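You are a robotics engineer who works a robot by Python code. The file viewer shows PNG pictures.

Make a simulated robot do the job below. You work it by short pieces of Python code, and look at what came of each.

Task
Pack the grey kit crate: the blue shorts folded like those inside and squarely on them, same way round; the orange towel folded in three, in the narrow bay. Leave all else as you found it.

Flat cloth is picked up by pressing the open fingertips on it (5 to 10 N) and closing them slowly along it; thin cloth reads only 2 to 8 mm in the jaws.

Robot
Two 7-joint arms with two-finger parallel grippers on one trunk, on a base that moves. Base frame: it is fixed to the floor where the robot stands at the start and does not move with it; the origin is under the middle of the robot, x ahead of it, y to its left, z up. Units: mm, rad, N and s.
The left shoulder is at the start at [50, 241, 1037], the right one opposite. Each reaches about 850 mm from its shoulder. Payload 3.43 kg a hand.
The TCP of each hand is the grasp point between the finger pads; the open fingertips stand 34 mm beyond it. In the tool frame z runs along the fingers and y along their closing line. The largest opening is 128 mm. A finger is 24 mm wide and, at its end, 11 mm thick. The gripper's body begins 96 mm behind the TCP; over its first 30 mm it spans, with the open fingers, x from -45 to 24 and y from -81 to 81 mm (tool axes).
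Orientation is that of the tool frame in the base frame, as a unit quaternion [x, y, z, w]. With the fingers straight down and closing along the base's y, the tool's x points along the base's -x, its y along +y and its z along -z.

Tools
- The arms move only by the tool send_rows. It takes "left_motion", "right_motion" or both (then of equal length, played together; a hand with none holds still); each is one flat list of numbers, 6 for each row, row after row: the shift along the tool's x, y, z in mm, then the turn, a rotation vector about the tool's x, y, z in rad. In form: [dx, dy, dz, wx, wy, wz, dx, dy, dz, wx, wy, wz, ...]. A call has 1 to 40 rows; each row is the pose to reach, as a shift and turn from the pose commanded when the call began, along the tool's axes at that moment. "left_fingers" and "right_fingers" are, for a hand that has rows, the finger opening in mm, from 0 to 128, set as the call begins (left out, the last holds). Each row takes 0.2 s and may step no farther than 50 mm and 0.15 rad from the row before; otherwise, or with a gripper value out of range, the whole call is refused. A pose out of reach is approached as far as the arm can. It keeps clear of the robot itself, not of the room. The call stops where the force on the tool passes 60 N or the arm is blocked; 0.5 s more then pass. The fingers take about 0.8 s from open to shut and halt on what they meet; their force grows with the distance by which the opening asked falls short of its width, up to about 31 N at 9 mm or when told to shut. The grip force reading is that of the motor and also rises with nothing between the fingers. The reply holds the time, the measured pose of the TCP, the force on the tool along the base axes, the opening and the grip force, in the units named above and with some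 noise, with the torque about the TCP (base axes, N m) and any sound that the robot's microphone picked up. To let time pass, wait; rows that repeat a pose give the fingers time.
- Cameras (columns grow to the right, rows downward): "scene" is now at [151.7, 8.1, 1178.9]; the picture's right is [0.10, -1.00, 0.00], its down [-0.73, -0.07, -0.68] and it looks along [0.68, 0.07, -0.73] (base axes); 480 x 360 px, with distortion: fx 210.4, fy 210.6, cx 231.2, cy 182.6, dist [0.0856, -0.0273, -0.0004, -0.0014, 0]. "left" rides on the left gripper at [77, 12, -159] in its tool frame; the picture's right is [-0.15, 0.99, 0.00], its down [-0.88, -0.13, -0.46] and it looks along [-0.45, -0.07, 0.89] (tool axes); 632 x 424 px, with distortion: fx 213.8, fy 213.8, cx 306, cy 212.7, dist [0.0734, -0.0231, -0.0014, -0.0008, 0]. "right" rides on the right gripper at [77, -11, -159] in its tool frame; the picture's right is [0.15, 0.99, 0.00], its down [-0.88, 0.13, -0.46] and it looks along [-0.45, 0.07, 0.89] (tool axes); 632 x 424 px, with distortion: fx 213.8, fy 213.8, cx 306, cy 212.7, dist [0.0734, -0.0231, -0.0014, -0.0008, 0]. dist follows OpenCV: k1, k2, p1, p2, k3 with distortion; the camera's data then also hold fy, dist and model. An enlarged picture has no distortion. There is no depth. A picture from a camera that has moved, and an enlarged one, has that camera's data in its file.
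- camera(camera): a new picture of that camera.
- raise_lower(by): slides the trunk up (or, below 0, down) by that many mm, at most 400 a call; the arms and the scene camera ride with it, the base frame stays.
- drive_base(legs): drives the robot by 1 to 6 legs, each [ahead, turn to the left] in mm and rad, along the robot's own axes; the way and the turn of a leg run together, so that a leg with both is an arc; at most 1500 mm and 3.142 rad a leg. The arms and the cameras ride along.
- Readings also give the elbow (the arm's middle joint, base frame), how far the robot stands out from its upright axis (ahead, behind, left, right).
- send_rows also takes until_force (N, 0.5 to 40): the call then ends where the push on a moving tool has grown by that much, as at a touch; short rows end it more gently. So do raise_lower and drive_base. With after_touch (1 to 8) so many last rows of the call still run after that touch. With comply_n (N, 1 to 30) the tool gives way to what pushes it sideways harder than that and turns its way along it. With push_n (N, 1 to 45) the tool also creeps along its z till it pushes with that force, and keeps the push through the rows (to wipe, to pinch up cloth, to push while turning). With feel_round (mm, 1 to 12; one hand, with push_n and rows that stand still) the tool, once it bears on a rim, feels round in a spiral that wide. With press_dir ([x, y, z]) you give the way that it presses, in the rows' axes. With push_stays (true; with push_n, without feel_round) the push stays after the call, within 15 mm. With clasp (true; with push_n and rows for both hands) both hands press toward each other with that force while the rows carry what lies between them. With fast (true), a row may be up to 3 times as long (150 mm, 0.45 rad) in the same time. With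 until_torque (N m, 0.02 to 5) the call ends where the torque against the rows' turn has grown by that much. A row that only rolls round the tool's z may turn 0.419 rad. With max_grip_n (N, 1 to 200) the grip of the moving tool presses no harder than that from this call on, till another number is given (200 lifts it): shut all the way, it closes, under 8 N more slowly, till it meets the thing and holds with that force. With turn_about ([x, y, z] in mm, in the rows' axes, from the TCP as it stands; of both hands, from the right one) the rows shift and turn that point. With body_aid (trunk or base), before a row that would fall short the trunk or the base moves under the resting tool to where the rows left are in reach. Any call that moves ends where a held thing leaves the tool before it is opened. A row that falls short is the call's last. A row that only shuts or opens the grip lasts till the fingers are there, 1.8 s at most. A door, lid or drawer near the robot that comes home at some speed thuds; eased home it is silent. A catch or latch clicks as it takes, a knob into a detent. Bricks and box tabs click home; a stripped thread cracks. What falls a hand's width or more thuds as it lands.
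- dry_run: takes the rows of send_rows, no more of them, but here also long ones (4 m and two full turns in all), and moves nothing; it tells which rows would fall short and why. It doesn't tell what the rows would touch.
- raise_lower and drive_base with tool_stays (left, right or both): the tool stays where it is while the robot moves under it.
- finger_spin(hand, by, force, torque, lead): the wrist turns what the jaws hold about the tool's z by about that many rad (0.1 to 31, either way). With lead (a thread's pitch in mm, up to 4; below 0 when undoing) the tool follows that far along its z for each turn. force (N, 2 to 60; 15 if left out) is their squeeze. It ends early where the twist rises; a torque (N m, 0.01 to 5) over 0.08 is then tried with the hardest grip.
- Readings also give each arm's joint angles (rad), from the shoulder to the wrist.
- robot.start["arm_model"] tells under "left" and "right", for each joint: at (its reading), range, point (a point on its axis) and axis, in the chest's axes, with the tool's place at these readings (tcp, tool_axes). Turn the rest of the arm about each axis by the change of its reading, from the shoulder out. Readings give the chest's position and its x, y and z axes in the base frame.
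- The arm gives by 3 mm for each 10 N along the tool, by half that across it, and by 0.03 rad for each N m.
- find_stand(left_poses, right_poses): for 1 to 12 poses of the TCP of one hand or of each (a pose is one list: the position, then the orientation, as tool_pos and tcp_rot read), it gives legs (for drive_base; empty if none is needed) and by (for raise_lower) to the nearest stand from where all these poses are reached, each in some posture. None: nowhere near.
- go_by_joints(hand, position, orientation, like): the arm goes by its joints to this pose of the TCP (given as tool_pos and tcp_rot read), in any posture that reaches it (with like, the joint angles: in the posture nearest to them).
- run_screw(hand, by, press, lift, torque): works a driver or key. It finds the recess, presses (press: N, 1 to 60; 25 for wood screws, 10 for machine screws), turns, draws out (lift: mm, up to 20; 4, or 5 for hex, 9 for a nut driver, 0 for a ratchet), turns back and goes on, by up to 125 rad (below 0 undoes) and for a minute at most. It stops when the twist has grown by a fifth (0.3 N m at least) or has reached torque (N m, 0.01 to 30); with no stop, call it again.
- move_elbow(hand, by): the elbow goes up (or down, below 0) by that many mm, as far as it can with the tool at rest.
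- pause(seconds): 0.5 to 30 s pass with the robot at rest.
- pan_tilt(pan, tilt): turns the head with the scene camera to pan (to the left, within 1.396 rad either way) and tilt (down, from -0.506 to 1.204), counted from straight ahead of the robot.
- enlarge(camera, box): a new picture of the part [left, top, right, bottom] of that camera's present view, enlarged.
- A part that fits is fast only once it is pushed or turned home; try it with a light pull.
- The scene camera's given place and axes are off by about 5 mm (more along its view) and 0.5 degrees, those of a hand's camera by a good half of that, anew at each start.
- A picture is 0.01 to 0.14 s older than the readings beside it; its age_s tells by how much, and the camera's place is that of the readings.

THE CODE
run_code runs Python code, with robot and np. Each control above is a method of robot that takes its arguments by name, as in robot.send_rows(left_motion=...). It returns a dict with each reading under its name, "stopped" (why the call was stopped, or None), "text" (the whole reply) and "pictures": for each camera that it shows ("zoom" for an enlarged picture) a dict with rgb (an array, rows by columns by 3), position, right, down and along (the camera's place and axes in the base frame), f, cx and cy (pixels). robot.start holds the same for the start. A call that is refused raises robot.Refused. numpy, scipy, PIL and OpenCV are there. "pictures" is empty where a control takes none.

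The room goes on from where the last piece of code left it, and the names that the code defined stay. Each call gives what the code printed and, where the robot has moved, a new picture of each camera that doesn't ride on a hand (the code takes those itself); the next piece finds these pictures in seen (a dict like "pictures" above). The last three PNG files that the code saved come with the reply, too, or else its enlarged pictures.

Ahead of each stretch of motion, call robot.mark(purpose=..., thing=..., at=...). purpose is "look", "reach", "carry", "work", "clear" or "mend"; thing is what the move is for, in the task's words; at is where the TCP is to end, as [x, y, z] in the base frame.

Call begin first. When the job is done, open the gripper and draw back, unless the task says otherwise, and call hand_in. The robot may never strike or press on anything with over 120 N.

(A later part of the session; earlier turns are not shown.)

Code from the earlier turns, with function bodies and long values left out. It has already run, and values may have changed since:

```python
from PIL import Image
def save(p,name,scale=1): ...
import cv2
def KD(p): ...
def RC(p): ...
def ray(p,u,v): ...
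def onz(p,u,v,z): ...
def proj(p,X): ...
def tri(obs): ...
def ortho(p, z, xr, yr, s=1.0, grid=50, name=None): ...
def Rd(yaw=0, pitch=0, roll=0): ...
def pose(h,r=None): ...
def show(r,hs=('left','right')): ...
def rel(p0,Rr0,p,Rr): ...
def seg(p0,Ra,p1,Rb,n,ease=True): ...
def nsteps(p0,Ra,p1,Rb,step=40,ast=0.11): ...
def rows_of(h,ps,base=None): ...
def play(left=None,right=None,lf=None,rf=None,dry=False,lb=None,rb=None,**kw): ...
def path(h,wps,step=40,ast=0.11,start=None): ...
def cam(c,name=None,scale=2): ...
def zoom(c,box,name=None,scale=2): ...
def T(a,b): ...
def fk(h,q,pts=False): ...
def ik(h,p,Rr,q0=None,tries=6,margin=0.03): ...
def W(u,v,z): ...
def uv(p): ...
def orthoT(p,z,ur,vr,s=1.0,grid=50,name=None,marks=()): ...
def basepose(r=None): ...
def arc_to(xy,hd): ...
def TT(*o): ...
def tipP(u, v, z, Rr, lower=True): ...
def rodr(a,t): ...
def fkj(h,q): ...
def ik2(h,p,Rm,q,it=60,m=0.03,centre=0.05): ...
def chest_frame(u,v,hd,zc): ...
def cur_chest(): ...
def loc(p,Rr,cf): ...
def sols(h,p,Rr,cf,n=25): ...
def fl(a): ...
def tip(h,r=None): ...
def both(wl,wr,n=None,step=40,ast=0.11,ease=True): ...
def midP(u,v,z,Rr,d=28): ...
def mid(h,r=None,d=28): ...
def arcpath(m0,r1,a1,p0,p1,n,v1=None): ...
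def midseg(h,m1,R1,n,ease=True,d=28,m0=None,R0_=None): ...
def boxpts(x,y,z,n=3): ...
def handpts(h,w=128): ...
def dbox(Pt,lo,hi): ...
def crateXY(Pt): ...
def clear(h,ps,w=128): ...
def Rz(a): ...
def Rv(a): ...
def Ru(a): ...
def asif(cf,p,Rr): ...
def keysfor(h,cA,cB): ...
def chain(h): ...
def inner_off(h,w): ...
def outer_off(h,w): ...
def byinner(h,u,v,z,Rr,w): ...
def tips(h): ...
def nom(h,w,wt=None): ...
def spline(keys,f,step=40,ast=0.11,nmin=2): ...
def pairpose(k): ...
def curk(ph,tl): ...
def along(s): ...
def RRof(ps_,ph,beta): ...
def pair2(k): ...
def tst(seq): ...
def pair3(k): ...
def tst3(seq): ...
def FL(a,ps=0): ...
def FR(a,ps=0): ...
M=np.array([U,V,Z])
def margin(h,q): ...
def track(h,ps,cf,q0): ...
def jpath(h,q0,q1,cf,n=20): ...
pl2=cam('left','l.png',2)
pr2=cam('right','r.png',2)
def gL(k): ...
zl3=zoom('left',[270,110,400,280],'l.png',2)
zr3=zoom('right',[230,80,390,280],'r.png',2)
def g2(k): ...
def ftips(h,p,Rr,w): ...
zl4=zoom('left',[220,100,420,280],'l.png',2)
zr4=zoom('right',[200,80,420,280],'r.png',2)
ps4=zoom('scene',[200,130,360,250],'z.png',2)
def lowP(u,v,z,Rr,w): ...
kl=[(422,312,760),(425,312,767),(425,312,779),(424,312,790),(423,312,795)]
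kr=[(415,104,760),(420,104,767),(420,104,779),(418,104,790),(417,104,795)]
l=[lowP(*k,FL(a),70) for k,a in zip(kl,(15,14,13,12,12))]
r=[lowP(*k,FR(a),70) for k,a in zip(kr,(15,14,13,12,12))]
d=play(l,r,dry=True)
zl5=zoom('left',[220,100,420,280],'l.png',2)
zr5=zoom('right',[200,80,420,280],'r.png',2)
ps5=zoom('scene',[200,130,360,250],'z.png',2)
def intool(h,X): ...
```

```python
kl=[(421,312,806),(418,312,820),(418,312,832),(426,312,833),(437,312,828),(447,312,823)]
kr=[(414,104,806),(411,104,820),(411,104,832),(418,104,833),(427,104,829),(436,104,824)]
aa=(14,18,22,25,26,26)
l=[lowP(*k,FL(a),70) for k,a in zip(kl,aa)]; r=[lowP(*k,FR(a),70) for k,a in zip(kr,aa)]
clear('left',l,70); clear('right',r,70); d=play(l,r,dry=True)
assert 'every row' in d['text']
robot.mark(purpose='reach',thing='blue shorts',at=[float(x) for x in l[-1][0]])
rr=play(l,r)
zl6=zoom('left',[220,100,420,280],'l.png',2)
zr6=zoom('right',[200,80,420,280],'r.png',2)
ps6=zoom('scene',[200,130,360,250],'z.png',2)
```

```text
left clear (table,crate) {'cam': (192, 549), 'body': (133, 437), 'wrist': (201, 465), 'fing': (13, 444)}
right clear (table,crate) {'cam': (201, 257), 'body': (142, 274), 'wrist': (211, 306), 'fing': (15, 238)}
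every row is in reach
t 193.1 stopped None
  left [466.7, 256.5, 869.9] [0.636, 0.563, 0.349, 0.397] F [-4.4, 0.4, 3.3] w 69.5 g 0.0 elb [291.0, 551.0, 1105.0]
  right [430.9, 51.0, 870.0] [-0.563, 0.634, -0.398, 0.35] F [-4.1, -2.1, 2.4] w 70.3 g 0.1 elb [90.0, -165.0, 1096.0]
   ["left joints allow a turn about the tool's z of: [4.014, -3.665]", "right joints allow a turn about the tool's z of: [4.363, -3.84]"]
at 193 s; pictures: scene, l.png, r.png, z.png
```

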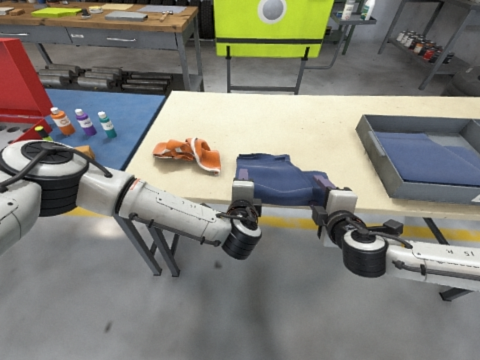

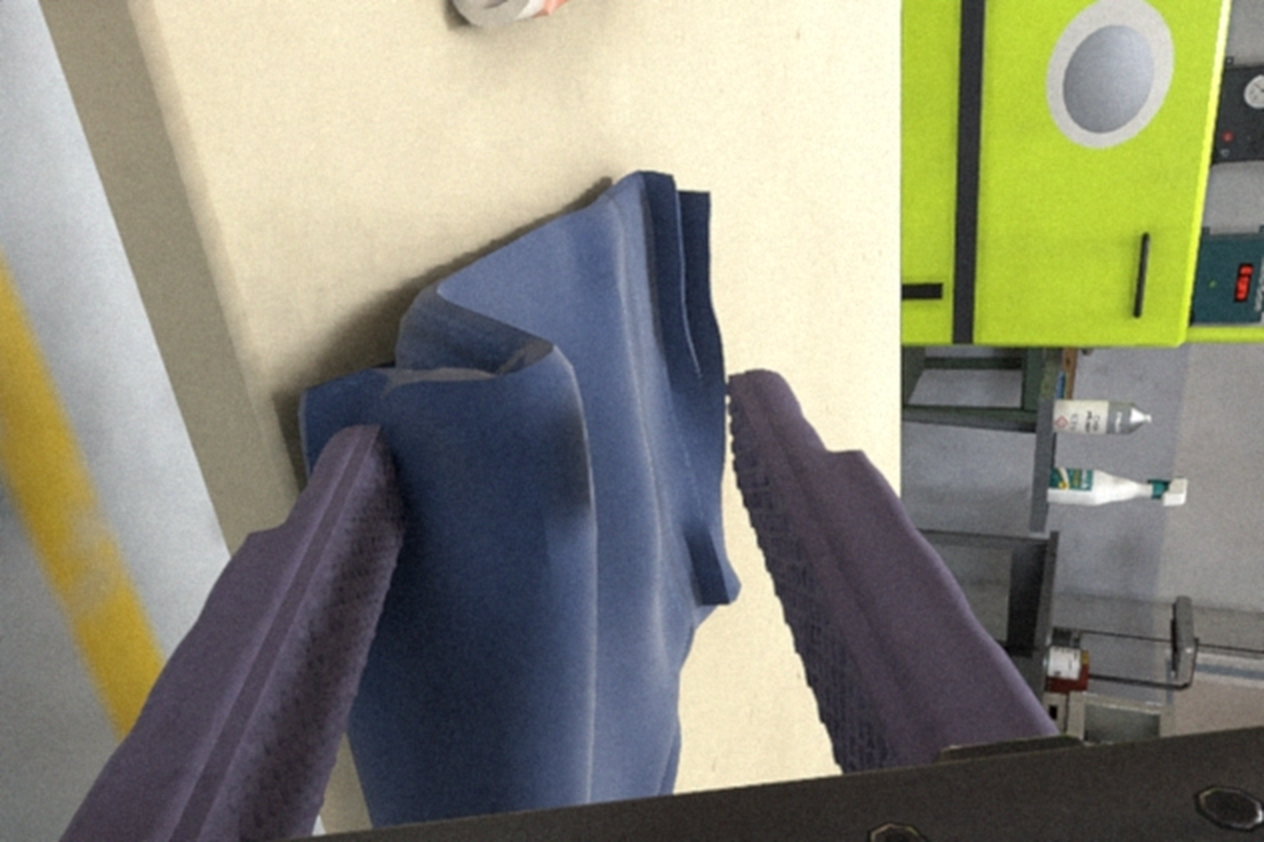

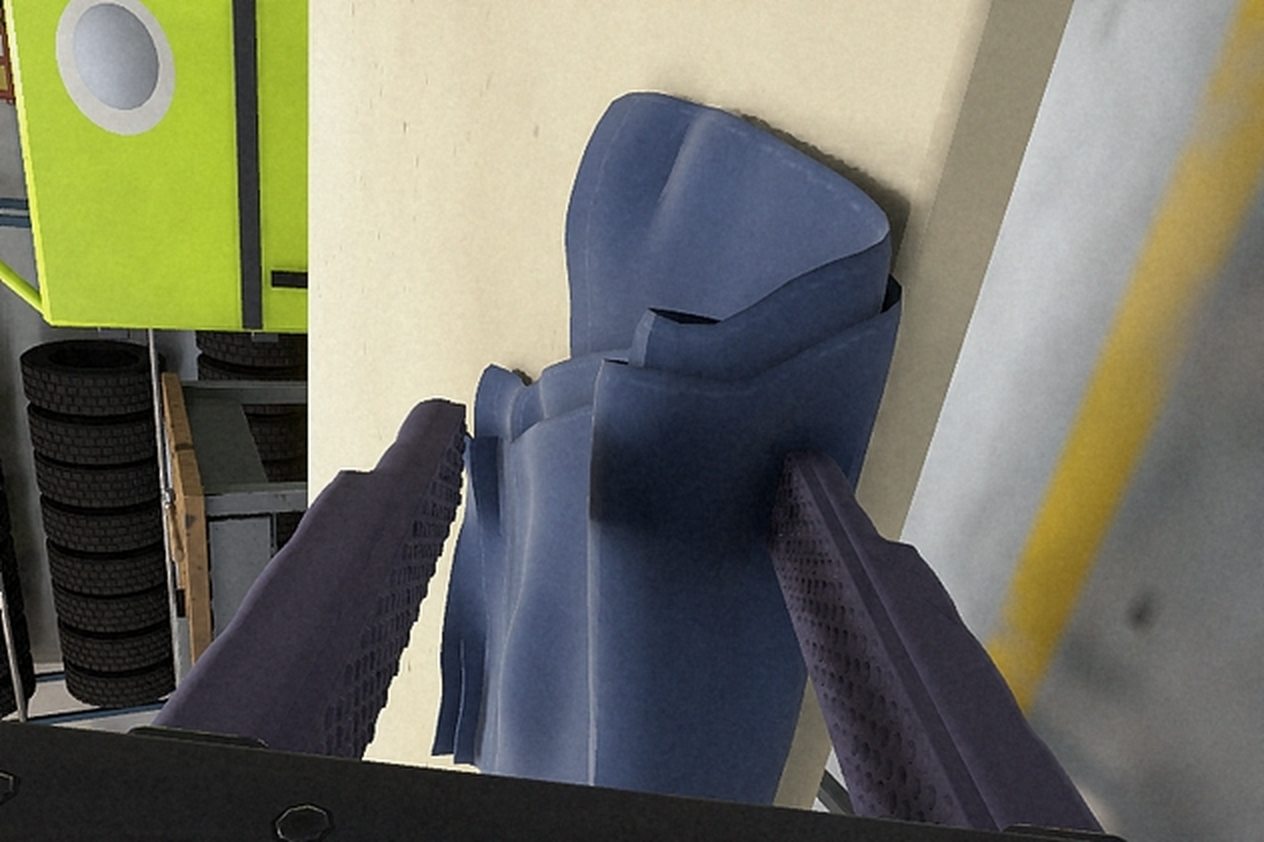

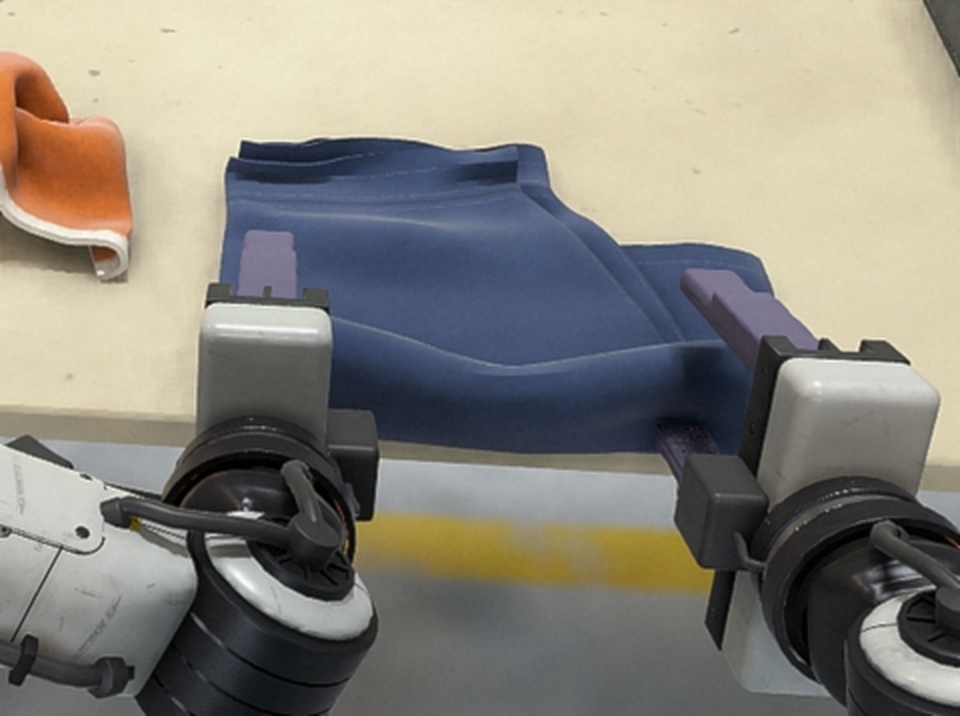

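```python
def onv(p,x,y,v0,s=2):
    o=uv(np.array(p['position'],float)); d=ray(p,x/s,y/s); d=d[1] if isinstance(d,tuple) else d; d=M@d
    return (o+d*(v0-o[1])/d[1]).round()
for nm,pt in (('bottom',(303,393)),('mid',(390,370)),('top',(553,348)),('valley',(437,287)),('wb',(640,172))):
    print('L',nm,[onv(zl6,*pt,v0) for v0 in (332,338)])
for nm,pt in (('bottom',(897,318)),('mid',(745,378)),('top',(603,362)),('top2',(650,310)),('leg',(888,225))):
    print('R',nm,[onv(zr6,*pt,v0) for v0 in (62,72,82)])
print(TT((zr6,603,362,2),(ps6,727,343,2)))
for x,y in ((340,318),(420,345),(510,366),(600,355),(700,342)):
    print([uv(onz(ps6,x/2,y/2,z)).round() for z in (840,855)])
print([uv(onz(ps6,x/2,y/2,803)).round() for x,y in ((380,440),(500,450),(640,453))])
print(ftips('left',*pose('left'),70),ftips('right',*pose('right'),70))
```

```text
L bottom [array([431., 332., 818.]), array([417., 338., 832.])]
L mid [array([444., 332., 829.]), array([428., 338., 842.])]
L top [array([458., 332., 858.]), array([441., 338., 867.])]
L valley [array([501., 332., 803.]), array([480., 338., 818.])]
L wb [array([646., 332., 798.]), array([610., 338., 814.])]
R bottom [array([433.,  62., 804.]), array([476.,  72., 761.]), array([519.,  82., 719.])]
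R mid [array([391.,  62., 871.]), array([422.,  72., 848.]), array([453.,  82., 825.])]
R top [array([398.,  62., 891.]), array([430.,  72., 874.]), array([463.,  82., 857.])]
R top2 [array([430.,  62., 866.]), array([472.,  72., 842.]), array([513.,  82., 818.])]
R leg [array([601.,  62., 659.]), array([691.,  72., 576.]), array([782.,  82., 493.])]
(array([461.8,  82.7, 856. ]), [1.6, 1.6])
[array([477., 275., 840.]), array([463., 276., 855.])]
[array([461., 234., 840.]), array([448., 237., 855.])]
[array([450., 189., 840.]), array([437., 193., 855.])]
[array([462., 143., 840.]), array([448., 148., 855.])]
[array([474.,  90., 840.]), array([460.,  97., 855.])]
[array([427., 252., 803.]), array([425., 190., 803.]), array([429., 118., 803.])]
(array([446.5, 312.1, 823.5]), array([477.4, 312.3, 886.3])) (array([436.5, 103.7, 823.6]), array([467.2, 104.1, 886.6]))
at 193 s; pictures: none, as the robot has not moved
```

```python
kl=[(438,312,820),(422,312,818),(402,312,816)]
kr=[(428,104,820),(414,104,818),(398,104,816)]
aa=(28,33,39)
l=[lowP(*k,FL(a),70) for k,a in zip(kl,aa)]; r=[lowP(*k,FR(a),70) for k,a in zip(kr,aa)]
clear('left',l,70); clear('right',r,70); d=play(l,r,dry=True)
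assert 'every row' in d['text']
robot.mark(purpose='mend',thing='blue shorts',at=[float(x) for x in l[-1][0]])
rr=play(l,r)
zl7=zoom('left',[220,100,420,280],'l.png',2)
zr7=zoom('right',[200,80,420,280],'r.png',2)
ps7=zoom('scene',[200,130,360,250],'z.png',2)
```

```text
left clear (table,crate) {'cam': (197, 551), 'body': (139, 438), 'wrist': (208, 468), 'fing': (11, 445)}
right clear (table,crate) {'cam': (205, 260), 'body': (148, 276), 'wrist': (216, 309), 'fing': (18, 238)}
every row is in reach
t 194.9 stopped None
  left [434.2, 260.6, 864.2] [0.678, 0.597, 0.284, 0.323] F [-0.4, 1.0, 1.3] w 69.5 g 0.1 elb [295.0, 562.0, 1119.0]
  right [403.3, 54.7, 864.3] [-0.598, 0.675, -0.323, 0.287] F [-2.1, -2.2, 1.0] w 70.3 g 0.2 elb [89.0, -172.0, 1117.0]
   ["left joints allow a turn about the tool's z of: [3.84, -3.84]", "right joints allow a turn about the tool's z of: [4.363, -3.665]"]
at 195 s; pictures: scene, l.png, r.png, z.png
```

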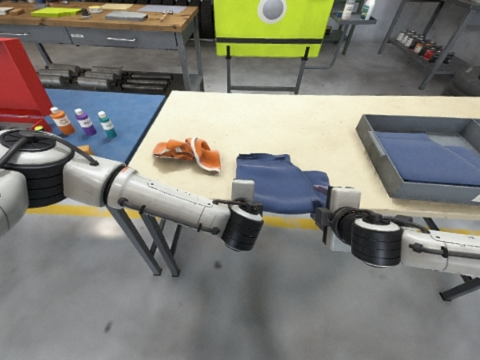

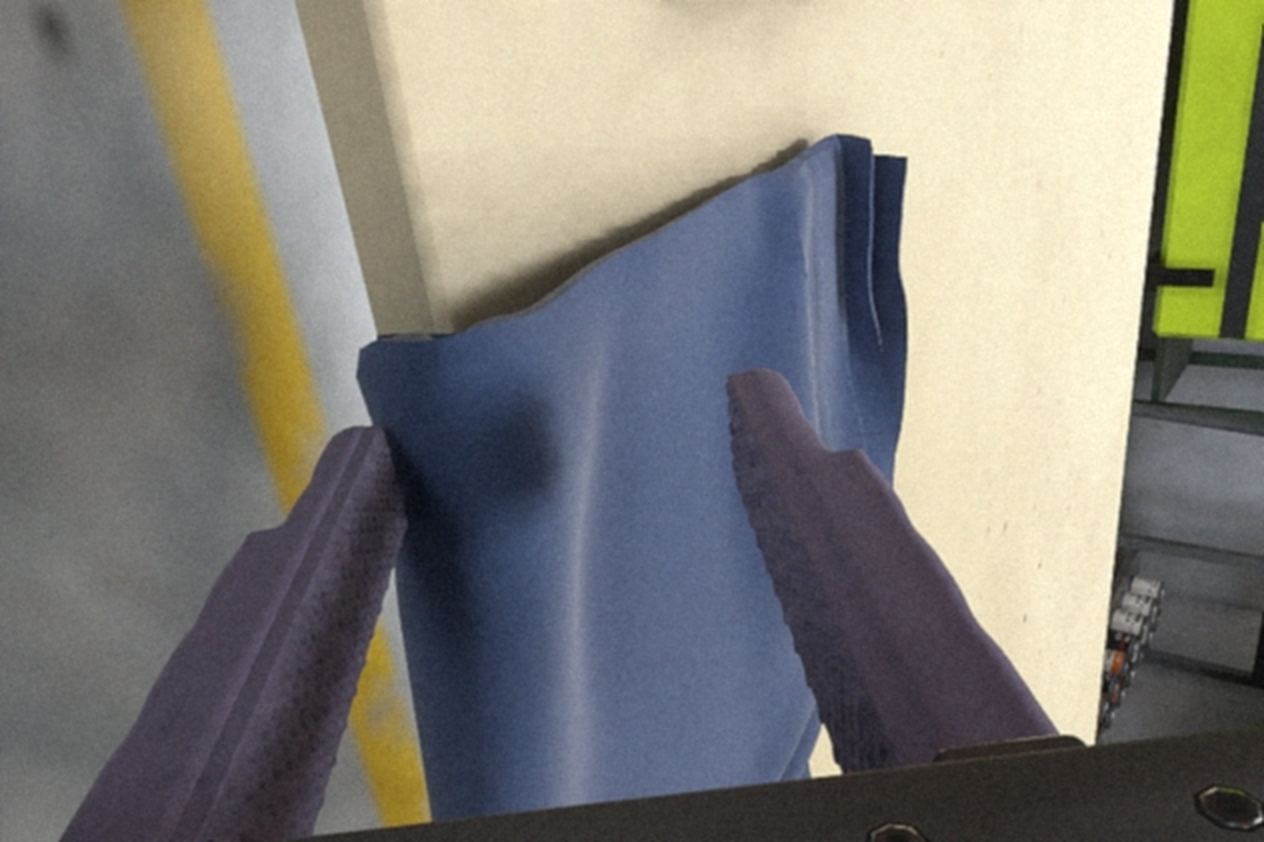

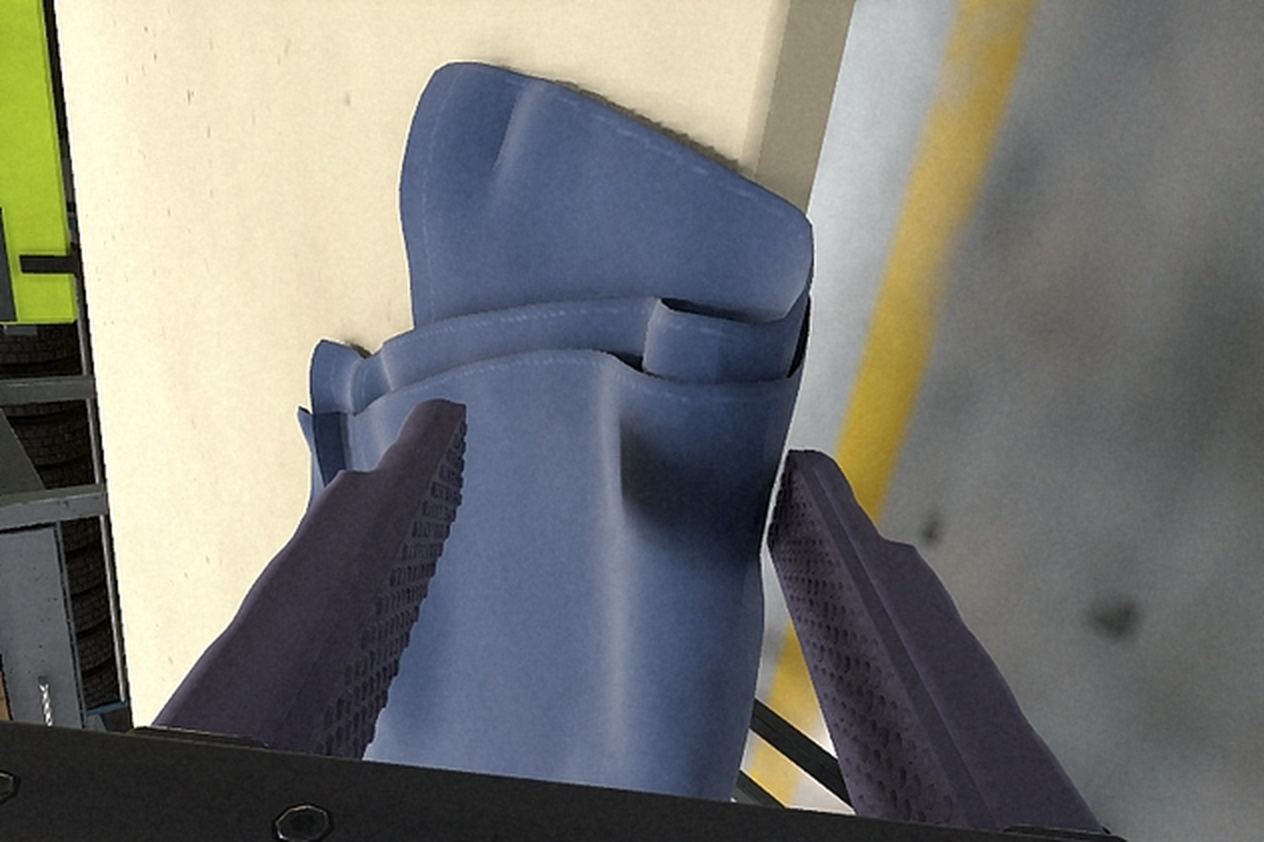

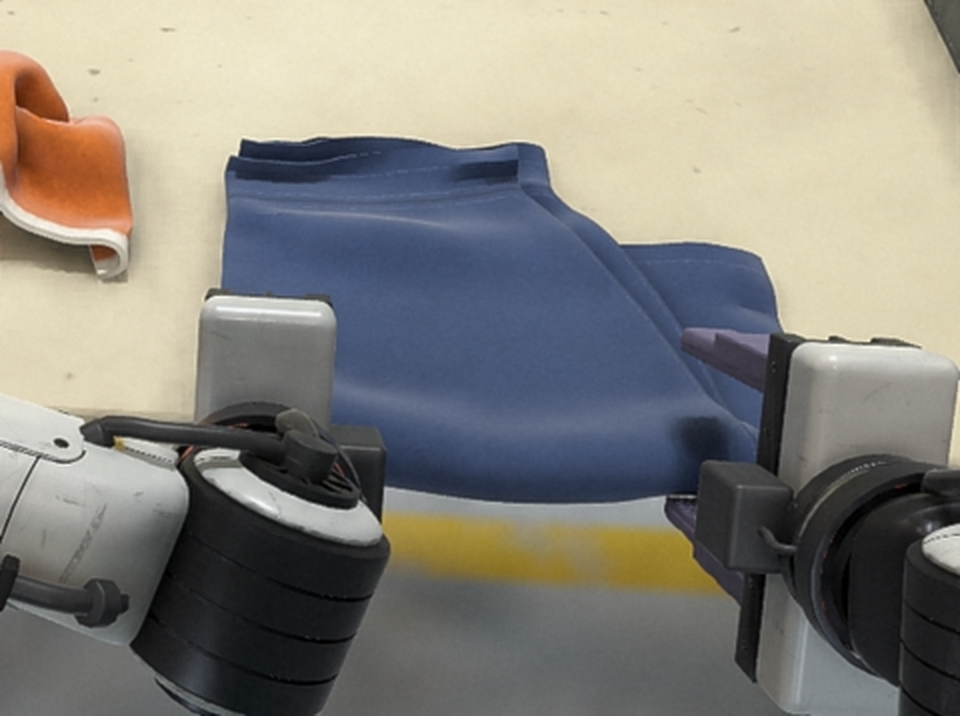

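```python
for nm,pt in (('apex',(360,372)),('apex2',(376,343)),('edge',(450,333)),('hump',(535,310)),('valley',(600,260)),('wb',(838,136))):
    print('L',nm,[onv(zl7,*pt,v0) for v0 in (330,333,336)])
for nm,pt in (('apex',(800,372)),('top',(603,352)),('top2',(660,300))):
    print('R',nm,[onv(zr7,*pt,v0) for v0 in (70,76,82)])
# silhouette of the fold from scene and from the hand cameras: intersect in planes v=const
def sil(p,pts,v0):
    o=uv(np.array(p['position'],float)); D=[]
    for x,y in pts:
        d=ray(p,x/2,y/2); d=d[1] if isinstance(d,tuple) else d; D.append(M@d)
    n=np.cross(D[0],D[1]); # plane through camera
    return lambda z: o[0]-(n[1]*(v0-o[1])+n[2]*(z-o[2]))/n[0]
for v0,sp,hp,hpts in ((290,[(385,488),(430,494)],zl7,[(400,600),(430,820)]),(120,[(600,500),(665,495)],zr7,[(790,420),(763,545)]),(170,[(500,502),(600,500)],zr7,[(762,620),(742,795)])):
    a=sil(ps7,sp,v0); b=sil(hp,hpts,v0)
    print(v0,[(z,round(a(z)),round(b(z))) for z in (770,780,790,800,810,820)])
print(ftips('left',*pose('left'),70),ftips('right',*pose('right'),70))
```

```text
L apex [array([404., 330., 810.]), array([398., 333., 818.]), array([392., 336., 826.])]
L apex2 [array([419., 330., 797.]), array([412., 333., 806.]), array([405., 336., 815.])]
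L edge [array([429., 330., 811.]), array([422., 333., 819.]), array([414., 336., 827.])]
L hump [array([447., 330., 820.]), array([439., 333., 827.]), array([431., 336., 835.])]
L valley [array([488., 330., 807.]), array([477., 333., 816.]), array([467., 336., 824.])]
L wb [array([659., 330., 790.]), array([640., 333., 800.]), array([621., 336., 809.])]
R apex [array([384.,  70., 833.]), array([399.,  76., 813.]), array([414.,  82., 794.])]
R top [array([403.,  70., 867.]), array([420.,  76., 852.]), array([438.,  82., 837.])]
R top2 [array([437.,  70., 823.]), array([459.,  76., 802.]), array([482.,  82., 781.])]
290 [(770, 424, 432), (780, 416, 424), (790, 409, 416), (800, 402, 408), (810, 395, 400), (820, 387, 392)]
120 [(770, 423, 431), (780, 416, 424), (790, 410, 416), (800, 403, 408), (810, 396, 400), (820, 390, 392)]
170 [(770, 417, 423), (780, 410, 415), (790, 403, 406), (800, 397, 398), (810, 390, 390), (820, 383, 381)]
(array([403. , 312.2, 815.6]), array([447.1, 312.1, 869.9])) (array([398. , 104.2, 815.7]), array([441.9, 104.3, 870.3]))
at 195 s; pictures: none, as the robot has not moved
```

```python
kl=[(390,312,812),(380,312,795),(380,312,775),(392,312,760),(410,312,755),(422,312,755)]
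kr=[(385,104,812),(375,104,795),(375,104,775),(388,104,760),(408,104,755),(422,104,755)]
aa=(35,29,23,17,12,10)
l=[lowP(*k,FL(a),70) for k,a in zip(kl,aa)]; r=[lowP(*k,FR(a),70) for k,a in zip(kr,aa)]
for a,b in zip(l,r): print(np.round(ftips('left',*a,70))[:,[0,2]].ravel(), np.round(ftips('right',*b,70))[:,[0,2]].ravel())
l=l[:4]; r=r[:4]
clear('left',l,70); clear('right',r,70); d=play(l,r,dry=True)
assert 'every row' in d['text']
robot.mark(purpose='mend',thing='blue shorts',at=[float(x) for x in l[-1][0]])
rr=play(l,r)
zl8=zoom('left',[220,100,420,280],'l.png',2)
zr8=zoom('right',[200,80,420,280],'r.png',2)
ps8=zoom('scene',[200,130,360,250],'z.png',2)
```

```text
[390. 812. 430. 869.] [385. 812. 425. 869.]
[380. 795. 414. 856.] [375. 795. 409. 856.]
[380. 775. 407. 839.] [375. 775. 402. 839.]
[392. 760. 412. 827.] [388. 760. 408. 827.]
[410. 755. 425. 824.] [408. 755. 423. 824.]
[422. 755. 434. 824.] [422. 755. 434. 824.]
left clear (table,crate) {'cam': (215, 562), 'body': (162, 448), 'wrist': (230, 485), 'fing': (36, 447)}
right clear (table,crate) {'cam': (219, 281), 'body': (166, 289), 'wrist': (234, 331), 'fing': (39, 243)}
every row is in reach
t 196.3 stopped None
  left [405.9, 264.2, 802.5] [0.602, 0.53, 0.394, 0.449] F [0.4, 0.5, 2.1] w 69.5 g 0.0 elb [264.9, 524.0, 1043.0]
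  right [375.1, 57.9, 803.9] [-0.53, 0.605, -0.444, 0.395] F [-2.3, -2.2, 1.3] w 70.3 g 0.1 elb [71.0, -150.0, 1041.0]
   ["left joints allow a turn about the tool's z of: [4.014, -3.142]", "right joints allow a turn about the tool's z of: [4.363, -3.84]"]
at 197 s; pictures: scene, l.png, r.png, z.png
```

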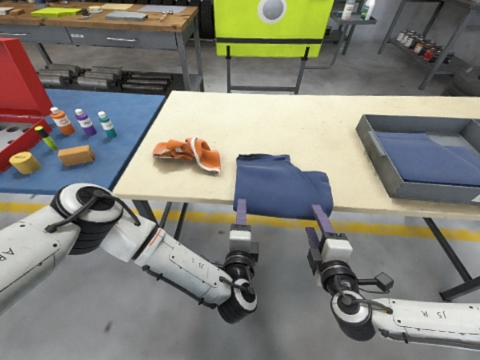

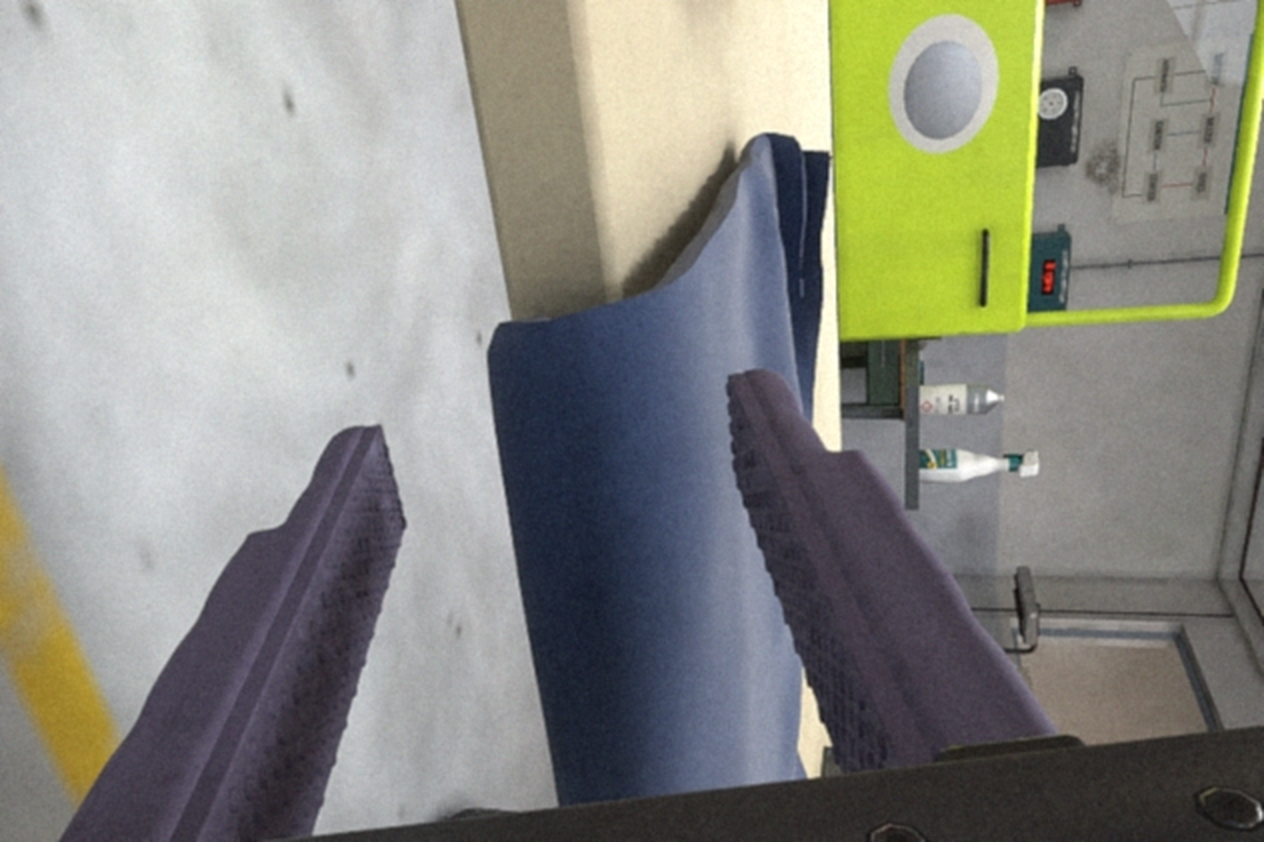

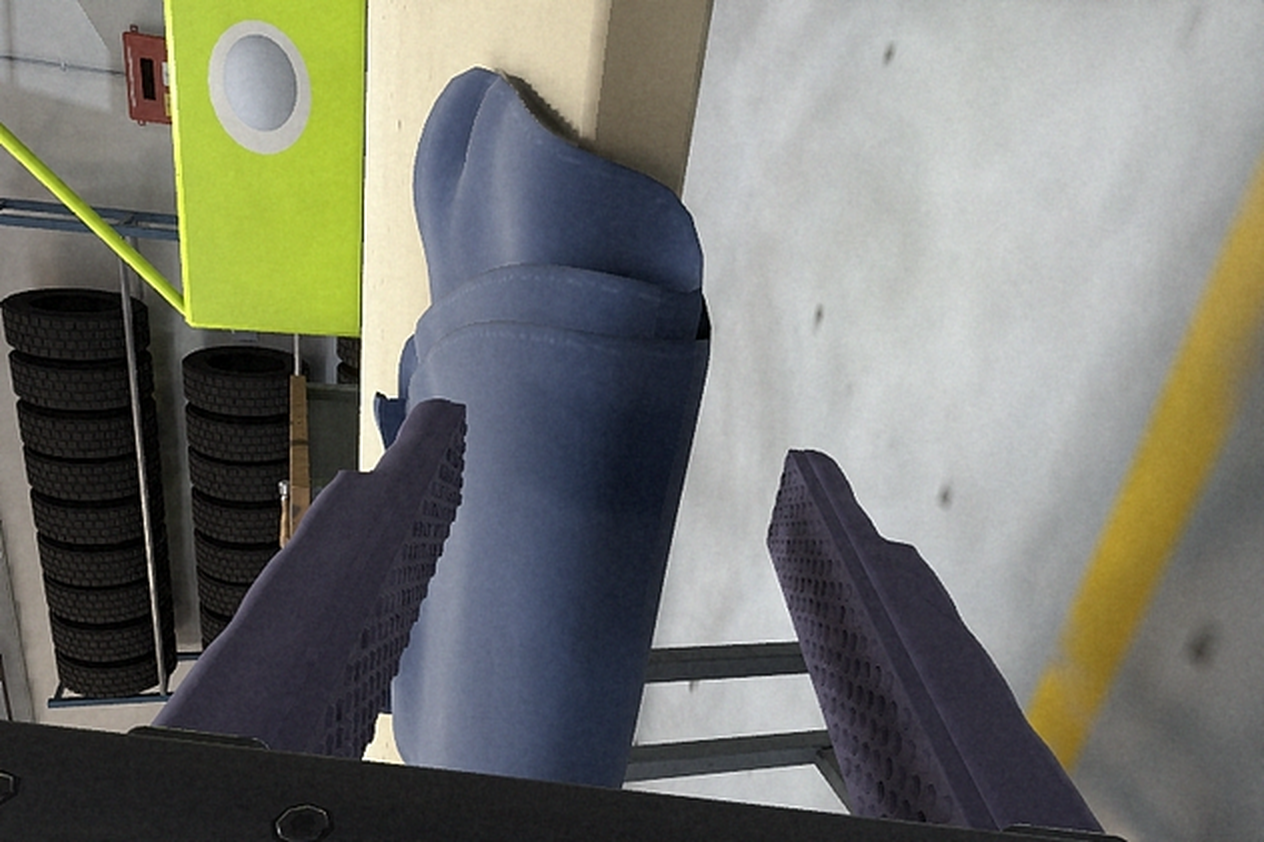

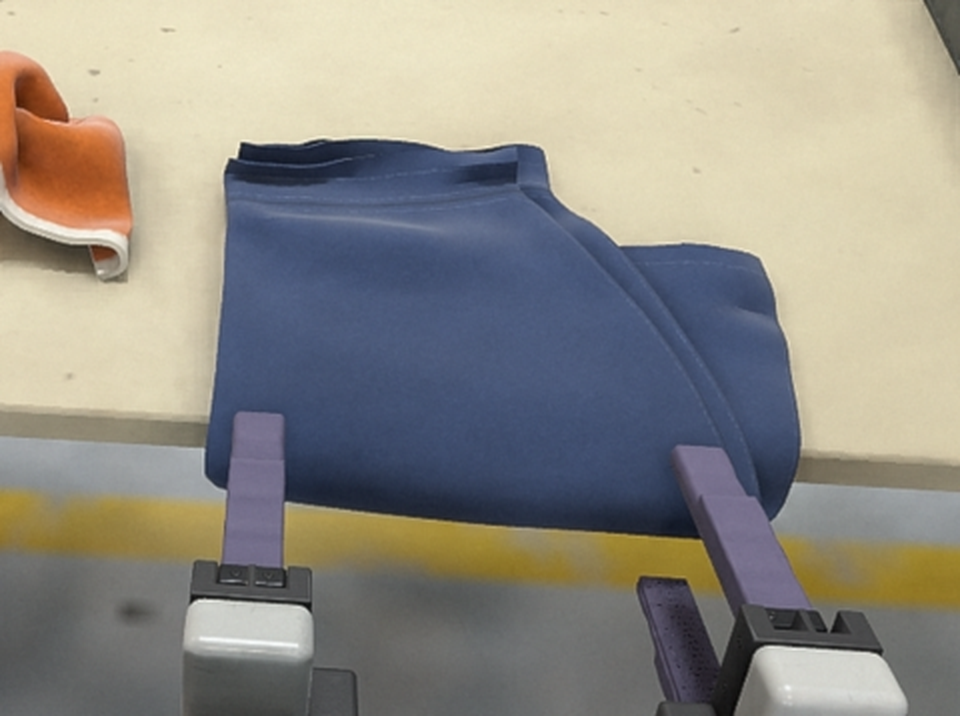

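```python
def upP(u,v,z,Rr,w):
    ax=Rr.as_matrix(); s=np.sign(ax[2,1])
    return (W(u,v,z)-34*ax[:,2]-s*w/2*ax[:,1],Rr)
w=92
kl=[(412,312,834),(425,312,836),(448,312,835),(463,312,830),(466,312,822)]
kr=[(408,104,834),(422,104,836),(444,104,835),(458,104,830),(460,104,822)]
aa=(16,15,14,14,14)
l=[upP(*k,FL(a),w) for k,a in zip(kl,aa)]; r=[upP(*k,FR(a),w) for k,a in zip(kr,aa)]
for a,b in zip(l,r): print(np.round(ftips('left',*a,w))[:,[0,2]].ravel(), np.round(ftips('right',*b,w))[:,[0,2]].ravel())
clear('left',l,w); clear('right',r,w); d=play(l,r,dry=True)
assert 'every row' in d['text']
robot.mark(purpose='work',thing='blue shorts',at=[float(x) for x in upP(446,312,811,FL(14),w)[0]])
rr=play(l,r,lf=w,rf=w)
zs=(818,815,812,810,808)
l=[upP(466,312,z,FL(14),w) for z in zs]; r=[upP(460,104,z,FR(14),w) for z in zs]
rr=play(l,r,until_force=5)
print(ftips('left',*pose('left'),w),ftips('right',*pose('right'),w))
zl9=zoom('left',[200,100,440,280],'l.png',2)
zr9=zoom('right',[190,80,430,280],'r.png',2)
```

```text
[387. 746. 412. 834.] [383. 746. 408. 834.]
[401. 747. 425. 836.] [398. 747. 422. 836.]
[426. 746. 448. 835.] [422. 746. 444. 835.]
[441. 741. 463. 830.] [436. 741. 458. 830.]
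[444. 733. 466. 822.] [438. 733. 460. 822.]
left clear (table,crate) {'cam': (161, 551), 'body': (109, 435), 'wrist': (176, 470), 'fing': (22, 445)}
right clear (table,crate) {'cam': (167, 257), 'body': (115, 269), 'wrist': (182, 310), 'fing': (22, 238)}
every row is in reach
t 198.4 stopped None
  left [457.2, 258.0, 786.2] [0.591, 0.525, 0.407, 0.457] F [-2.5, 1.8, 2.8] w 91.6 g 0.1 elb [258.0, 519.0, 1031.9]
  right [425.8, 51.7, 785.6] [-0.522, 0.592, -0.462, 0.403] F [-2.6, -3.0, 1.9] w 92.4 g 0.0 elb [90.0, -128.0, 1030.0]
   ["left joints allow a turn about the tool's z of: [3.84, -2.967]", "right joints allow a turn about the tool's z of: [4.189, -3.84]"]
t 200.0 stopped None
  left [457.8, 257.4, 771.5] [0.59, 0.519, 0.409, 0.464] F [-2.1, -0.1, 4.3] w 92.0 g 0.9 elb [251.0, 515.0, 1021.0]
  right [426.1, 52.1, 772.5] [-0.521, 0.588, -0.462, 0.412] F [-3.5, -1.5, 3.8] w 92.6 g 1.5 elb [93.0, -122.0, 1024.0]
   ["left joints allow a turn about the tool's z of: [3.84, -2.967]", "right joints allow a turn about the tool's z of: [4.189, -4.014]"]
(array([444.7, 312. , 718.8]), array([466.3, 311.8, 808.2])) (array([438.7, 104.7, 719.8]), array([460.2, 104.5, 809.3]))
at 200 s; pictures: scene, l.png, r.png
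```

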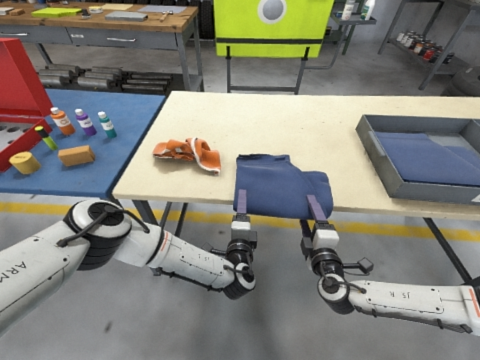

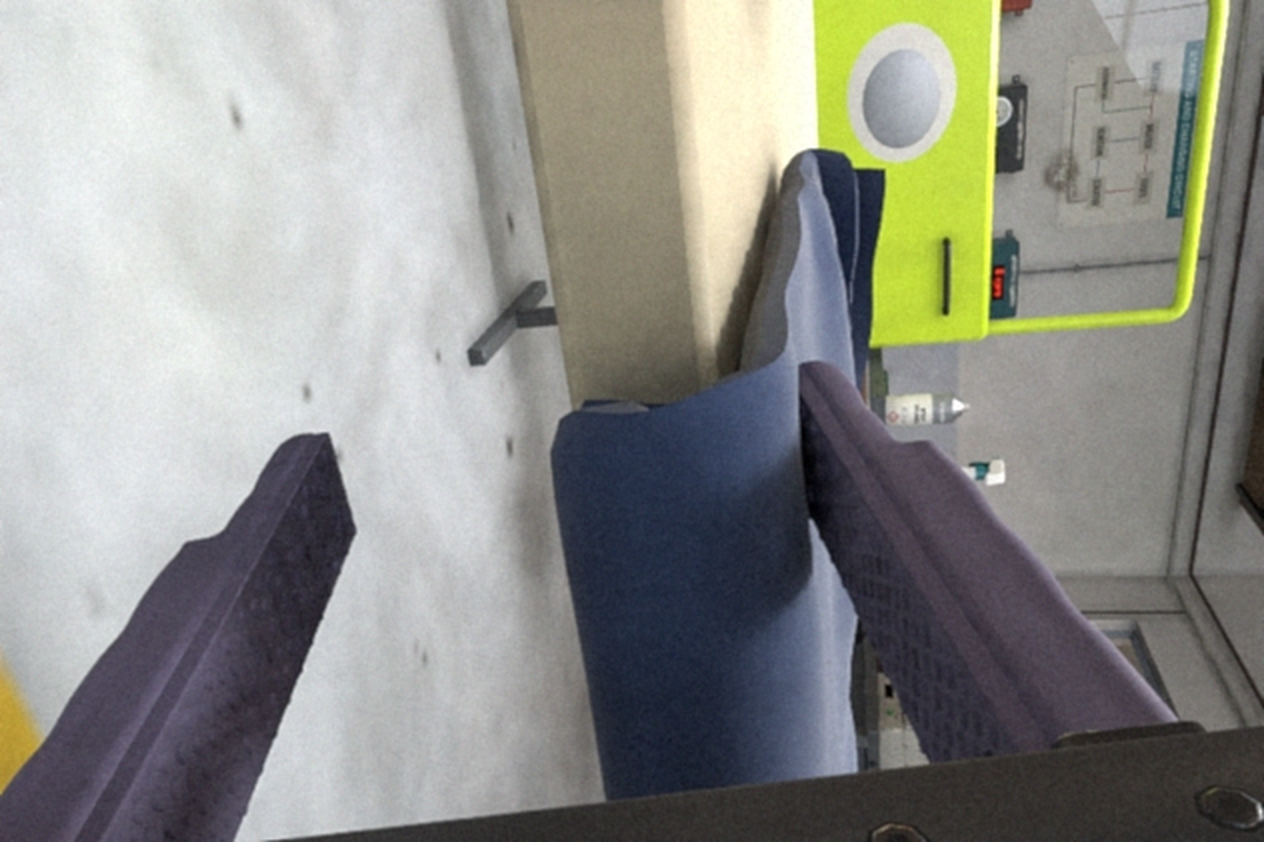

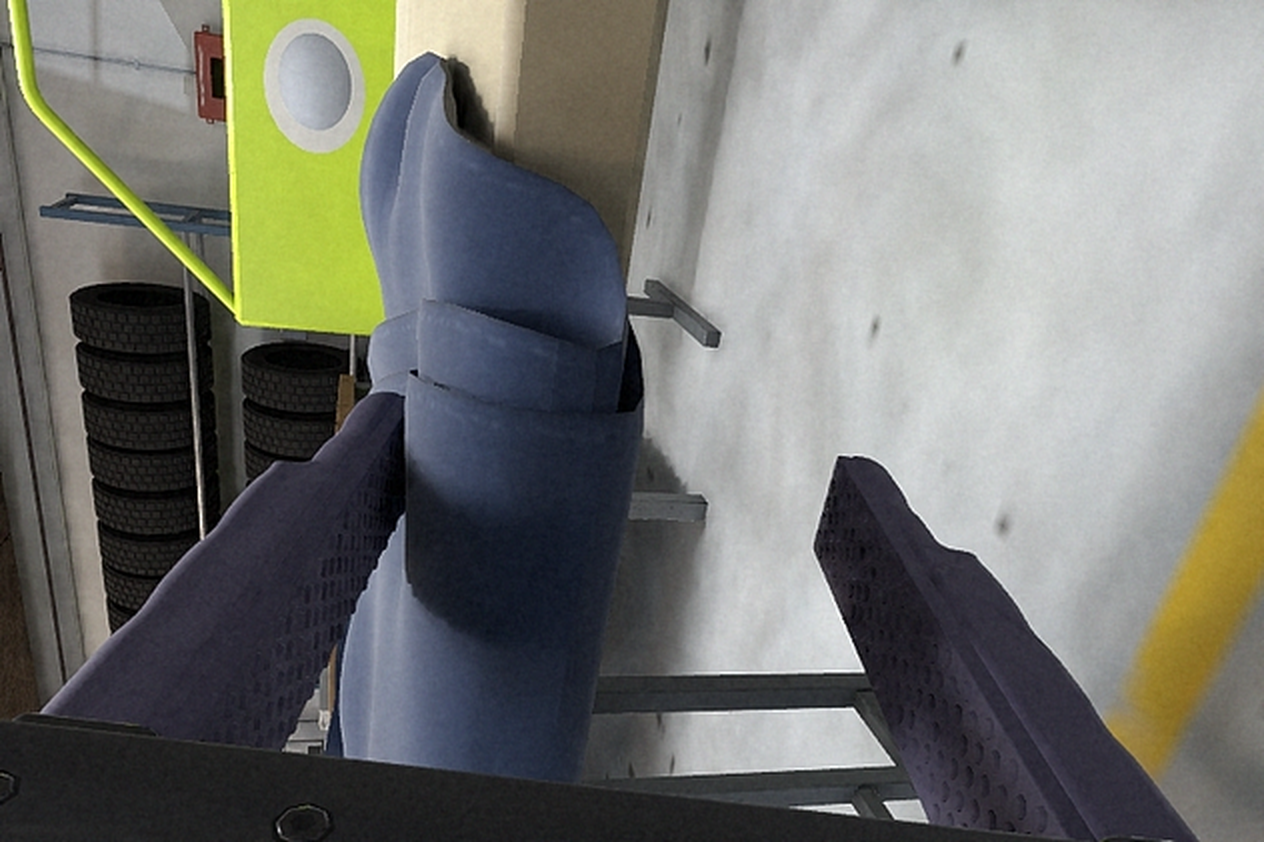

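```python
l=[upP(u,312,808,FL(14),w) for u in (462,455,448,443)]; r=[upP(u,104,808.5,FR(14),w) for u in (457.5,453,448,445)]
rr=play(l,r)
zl10=zoom('left',[200,100,440,280],'l.png',2)
zr10=zoom('right',[190,80,430,280],'r.png',2)
ps10=zoom('scene',[200,130,360,250],'z.png',2)
```

```text
t 201.3 stopped None
  left [433.6, 260.2, 771.0] [0.591, 0.519, 0.409, 0.463] F [0.1, 1.8, 3.9] w 92.0 g 1.4 elb [249.0, 519.0, 1016.0]
  right [410.6, 53.8, 772.0] [-0.522, 0.589, -0.464, 0.406] F [-2.3, -1.9, 5.0] w 92.8 g 2.1 elb [87.0, -125.0, 1022.0]
   ["left joints allow a turn about the tool's z of: [3.84, -2.967]", "right joints allow a turn about the tool's z of: [4.189, -4.014]"]
at 202 s; pictures: scene, l.png, r.png, z.png
```

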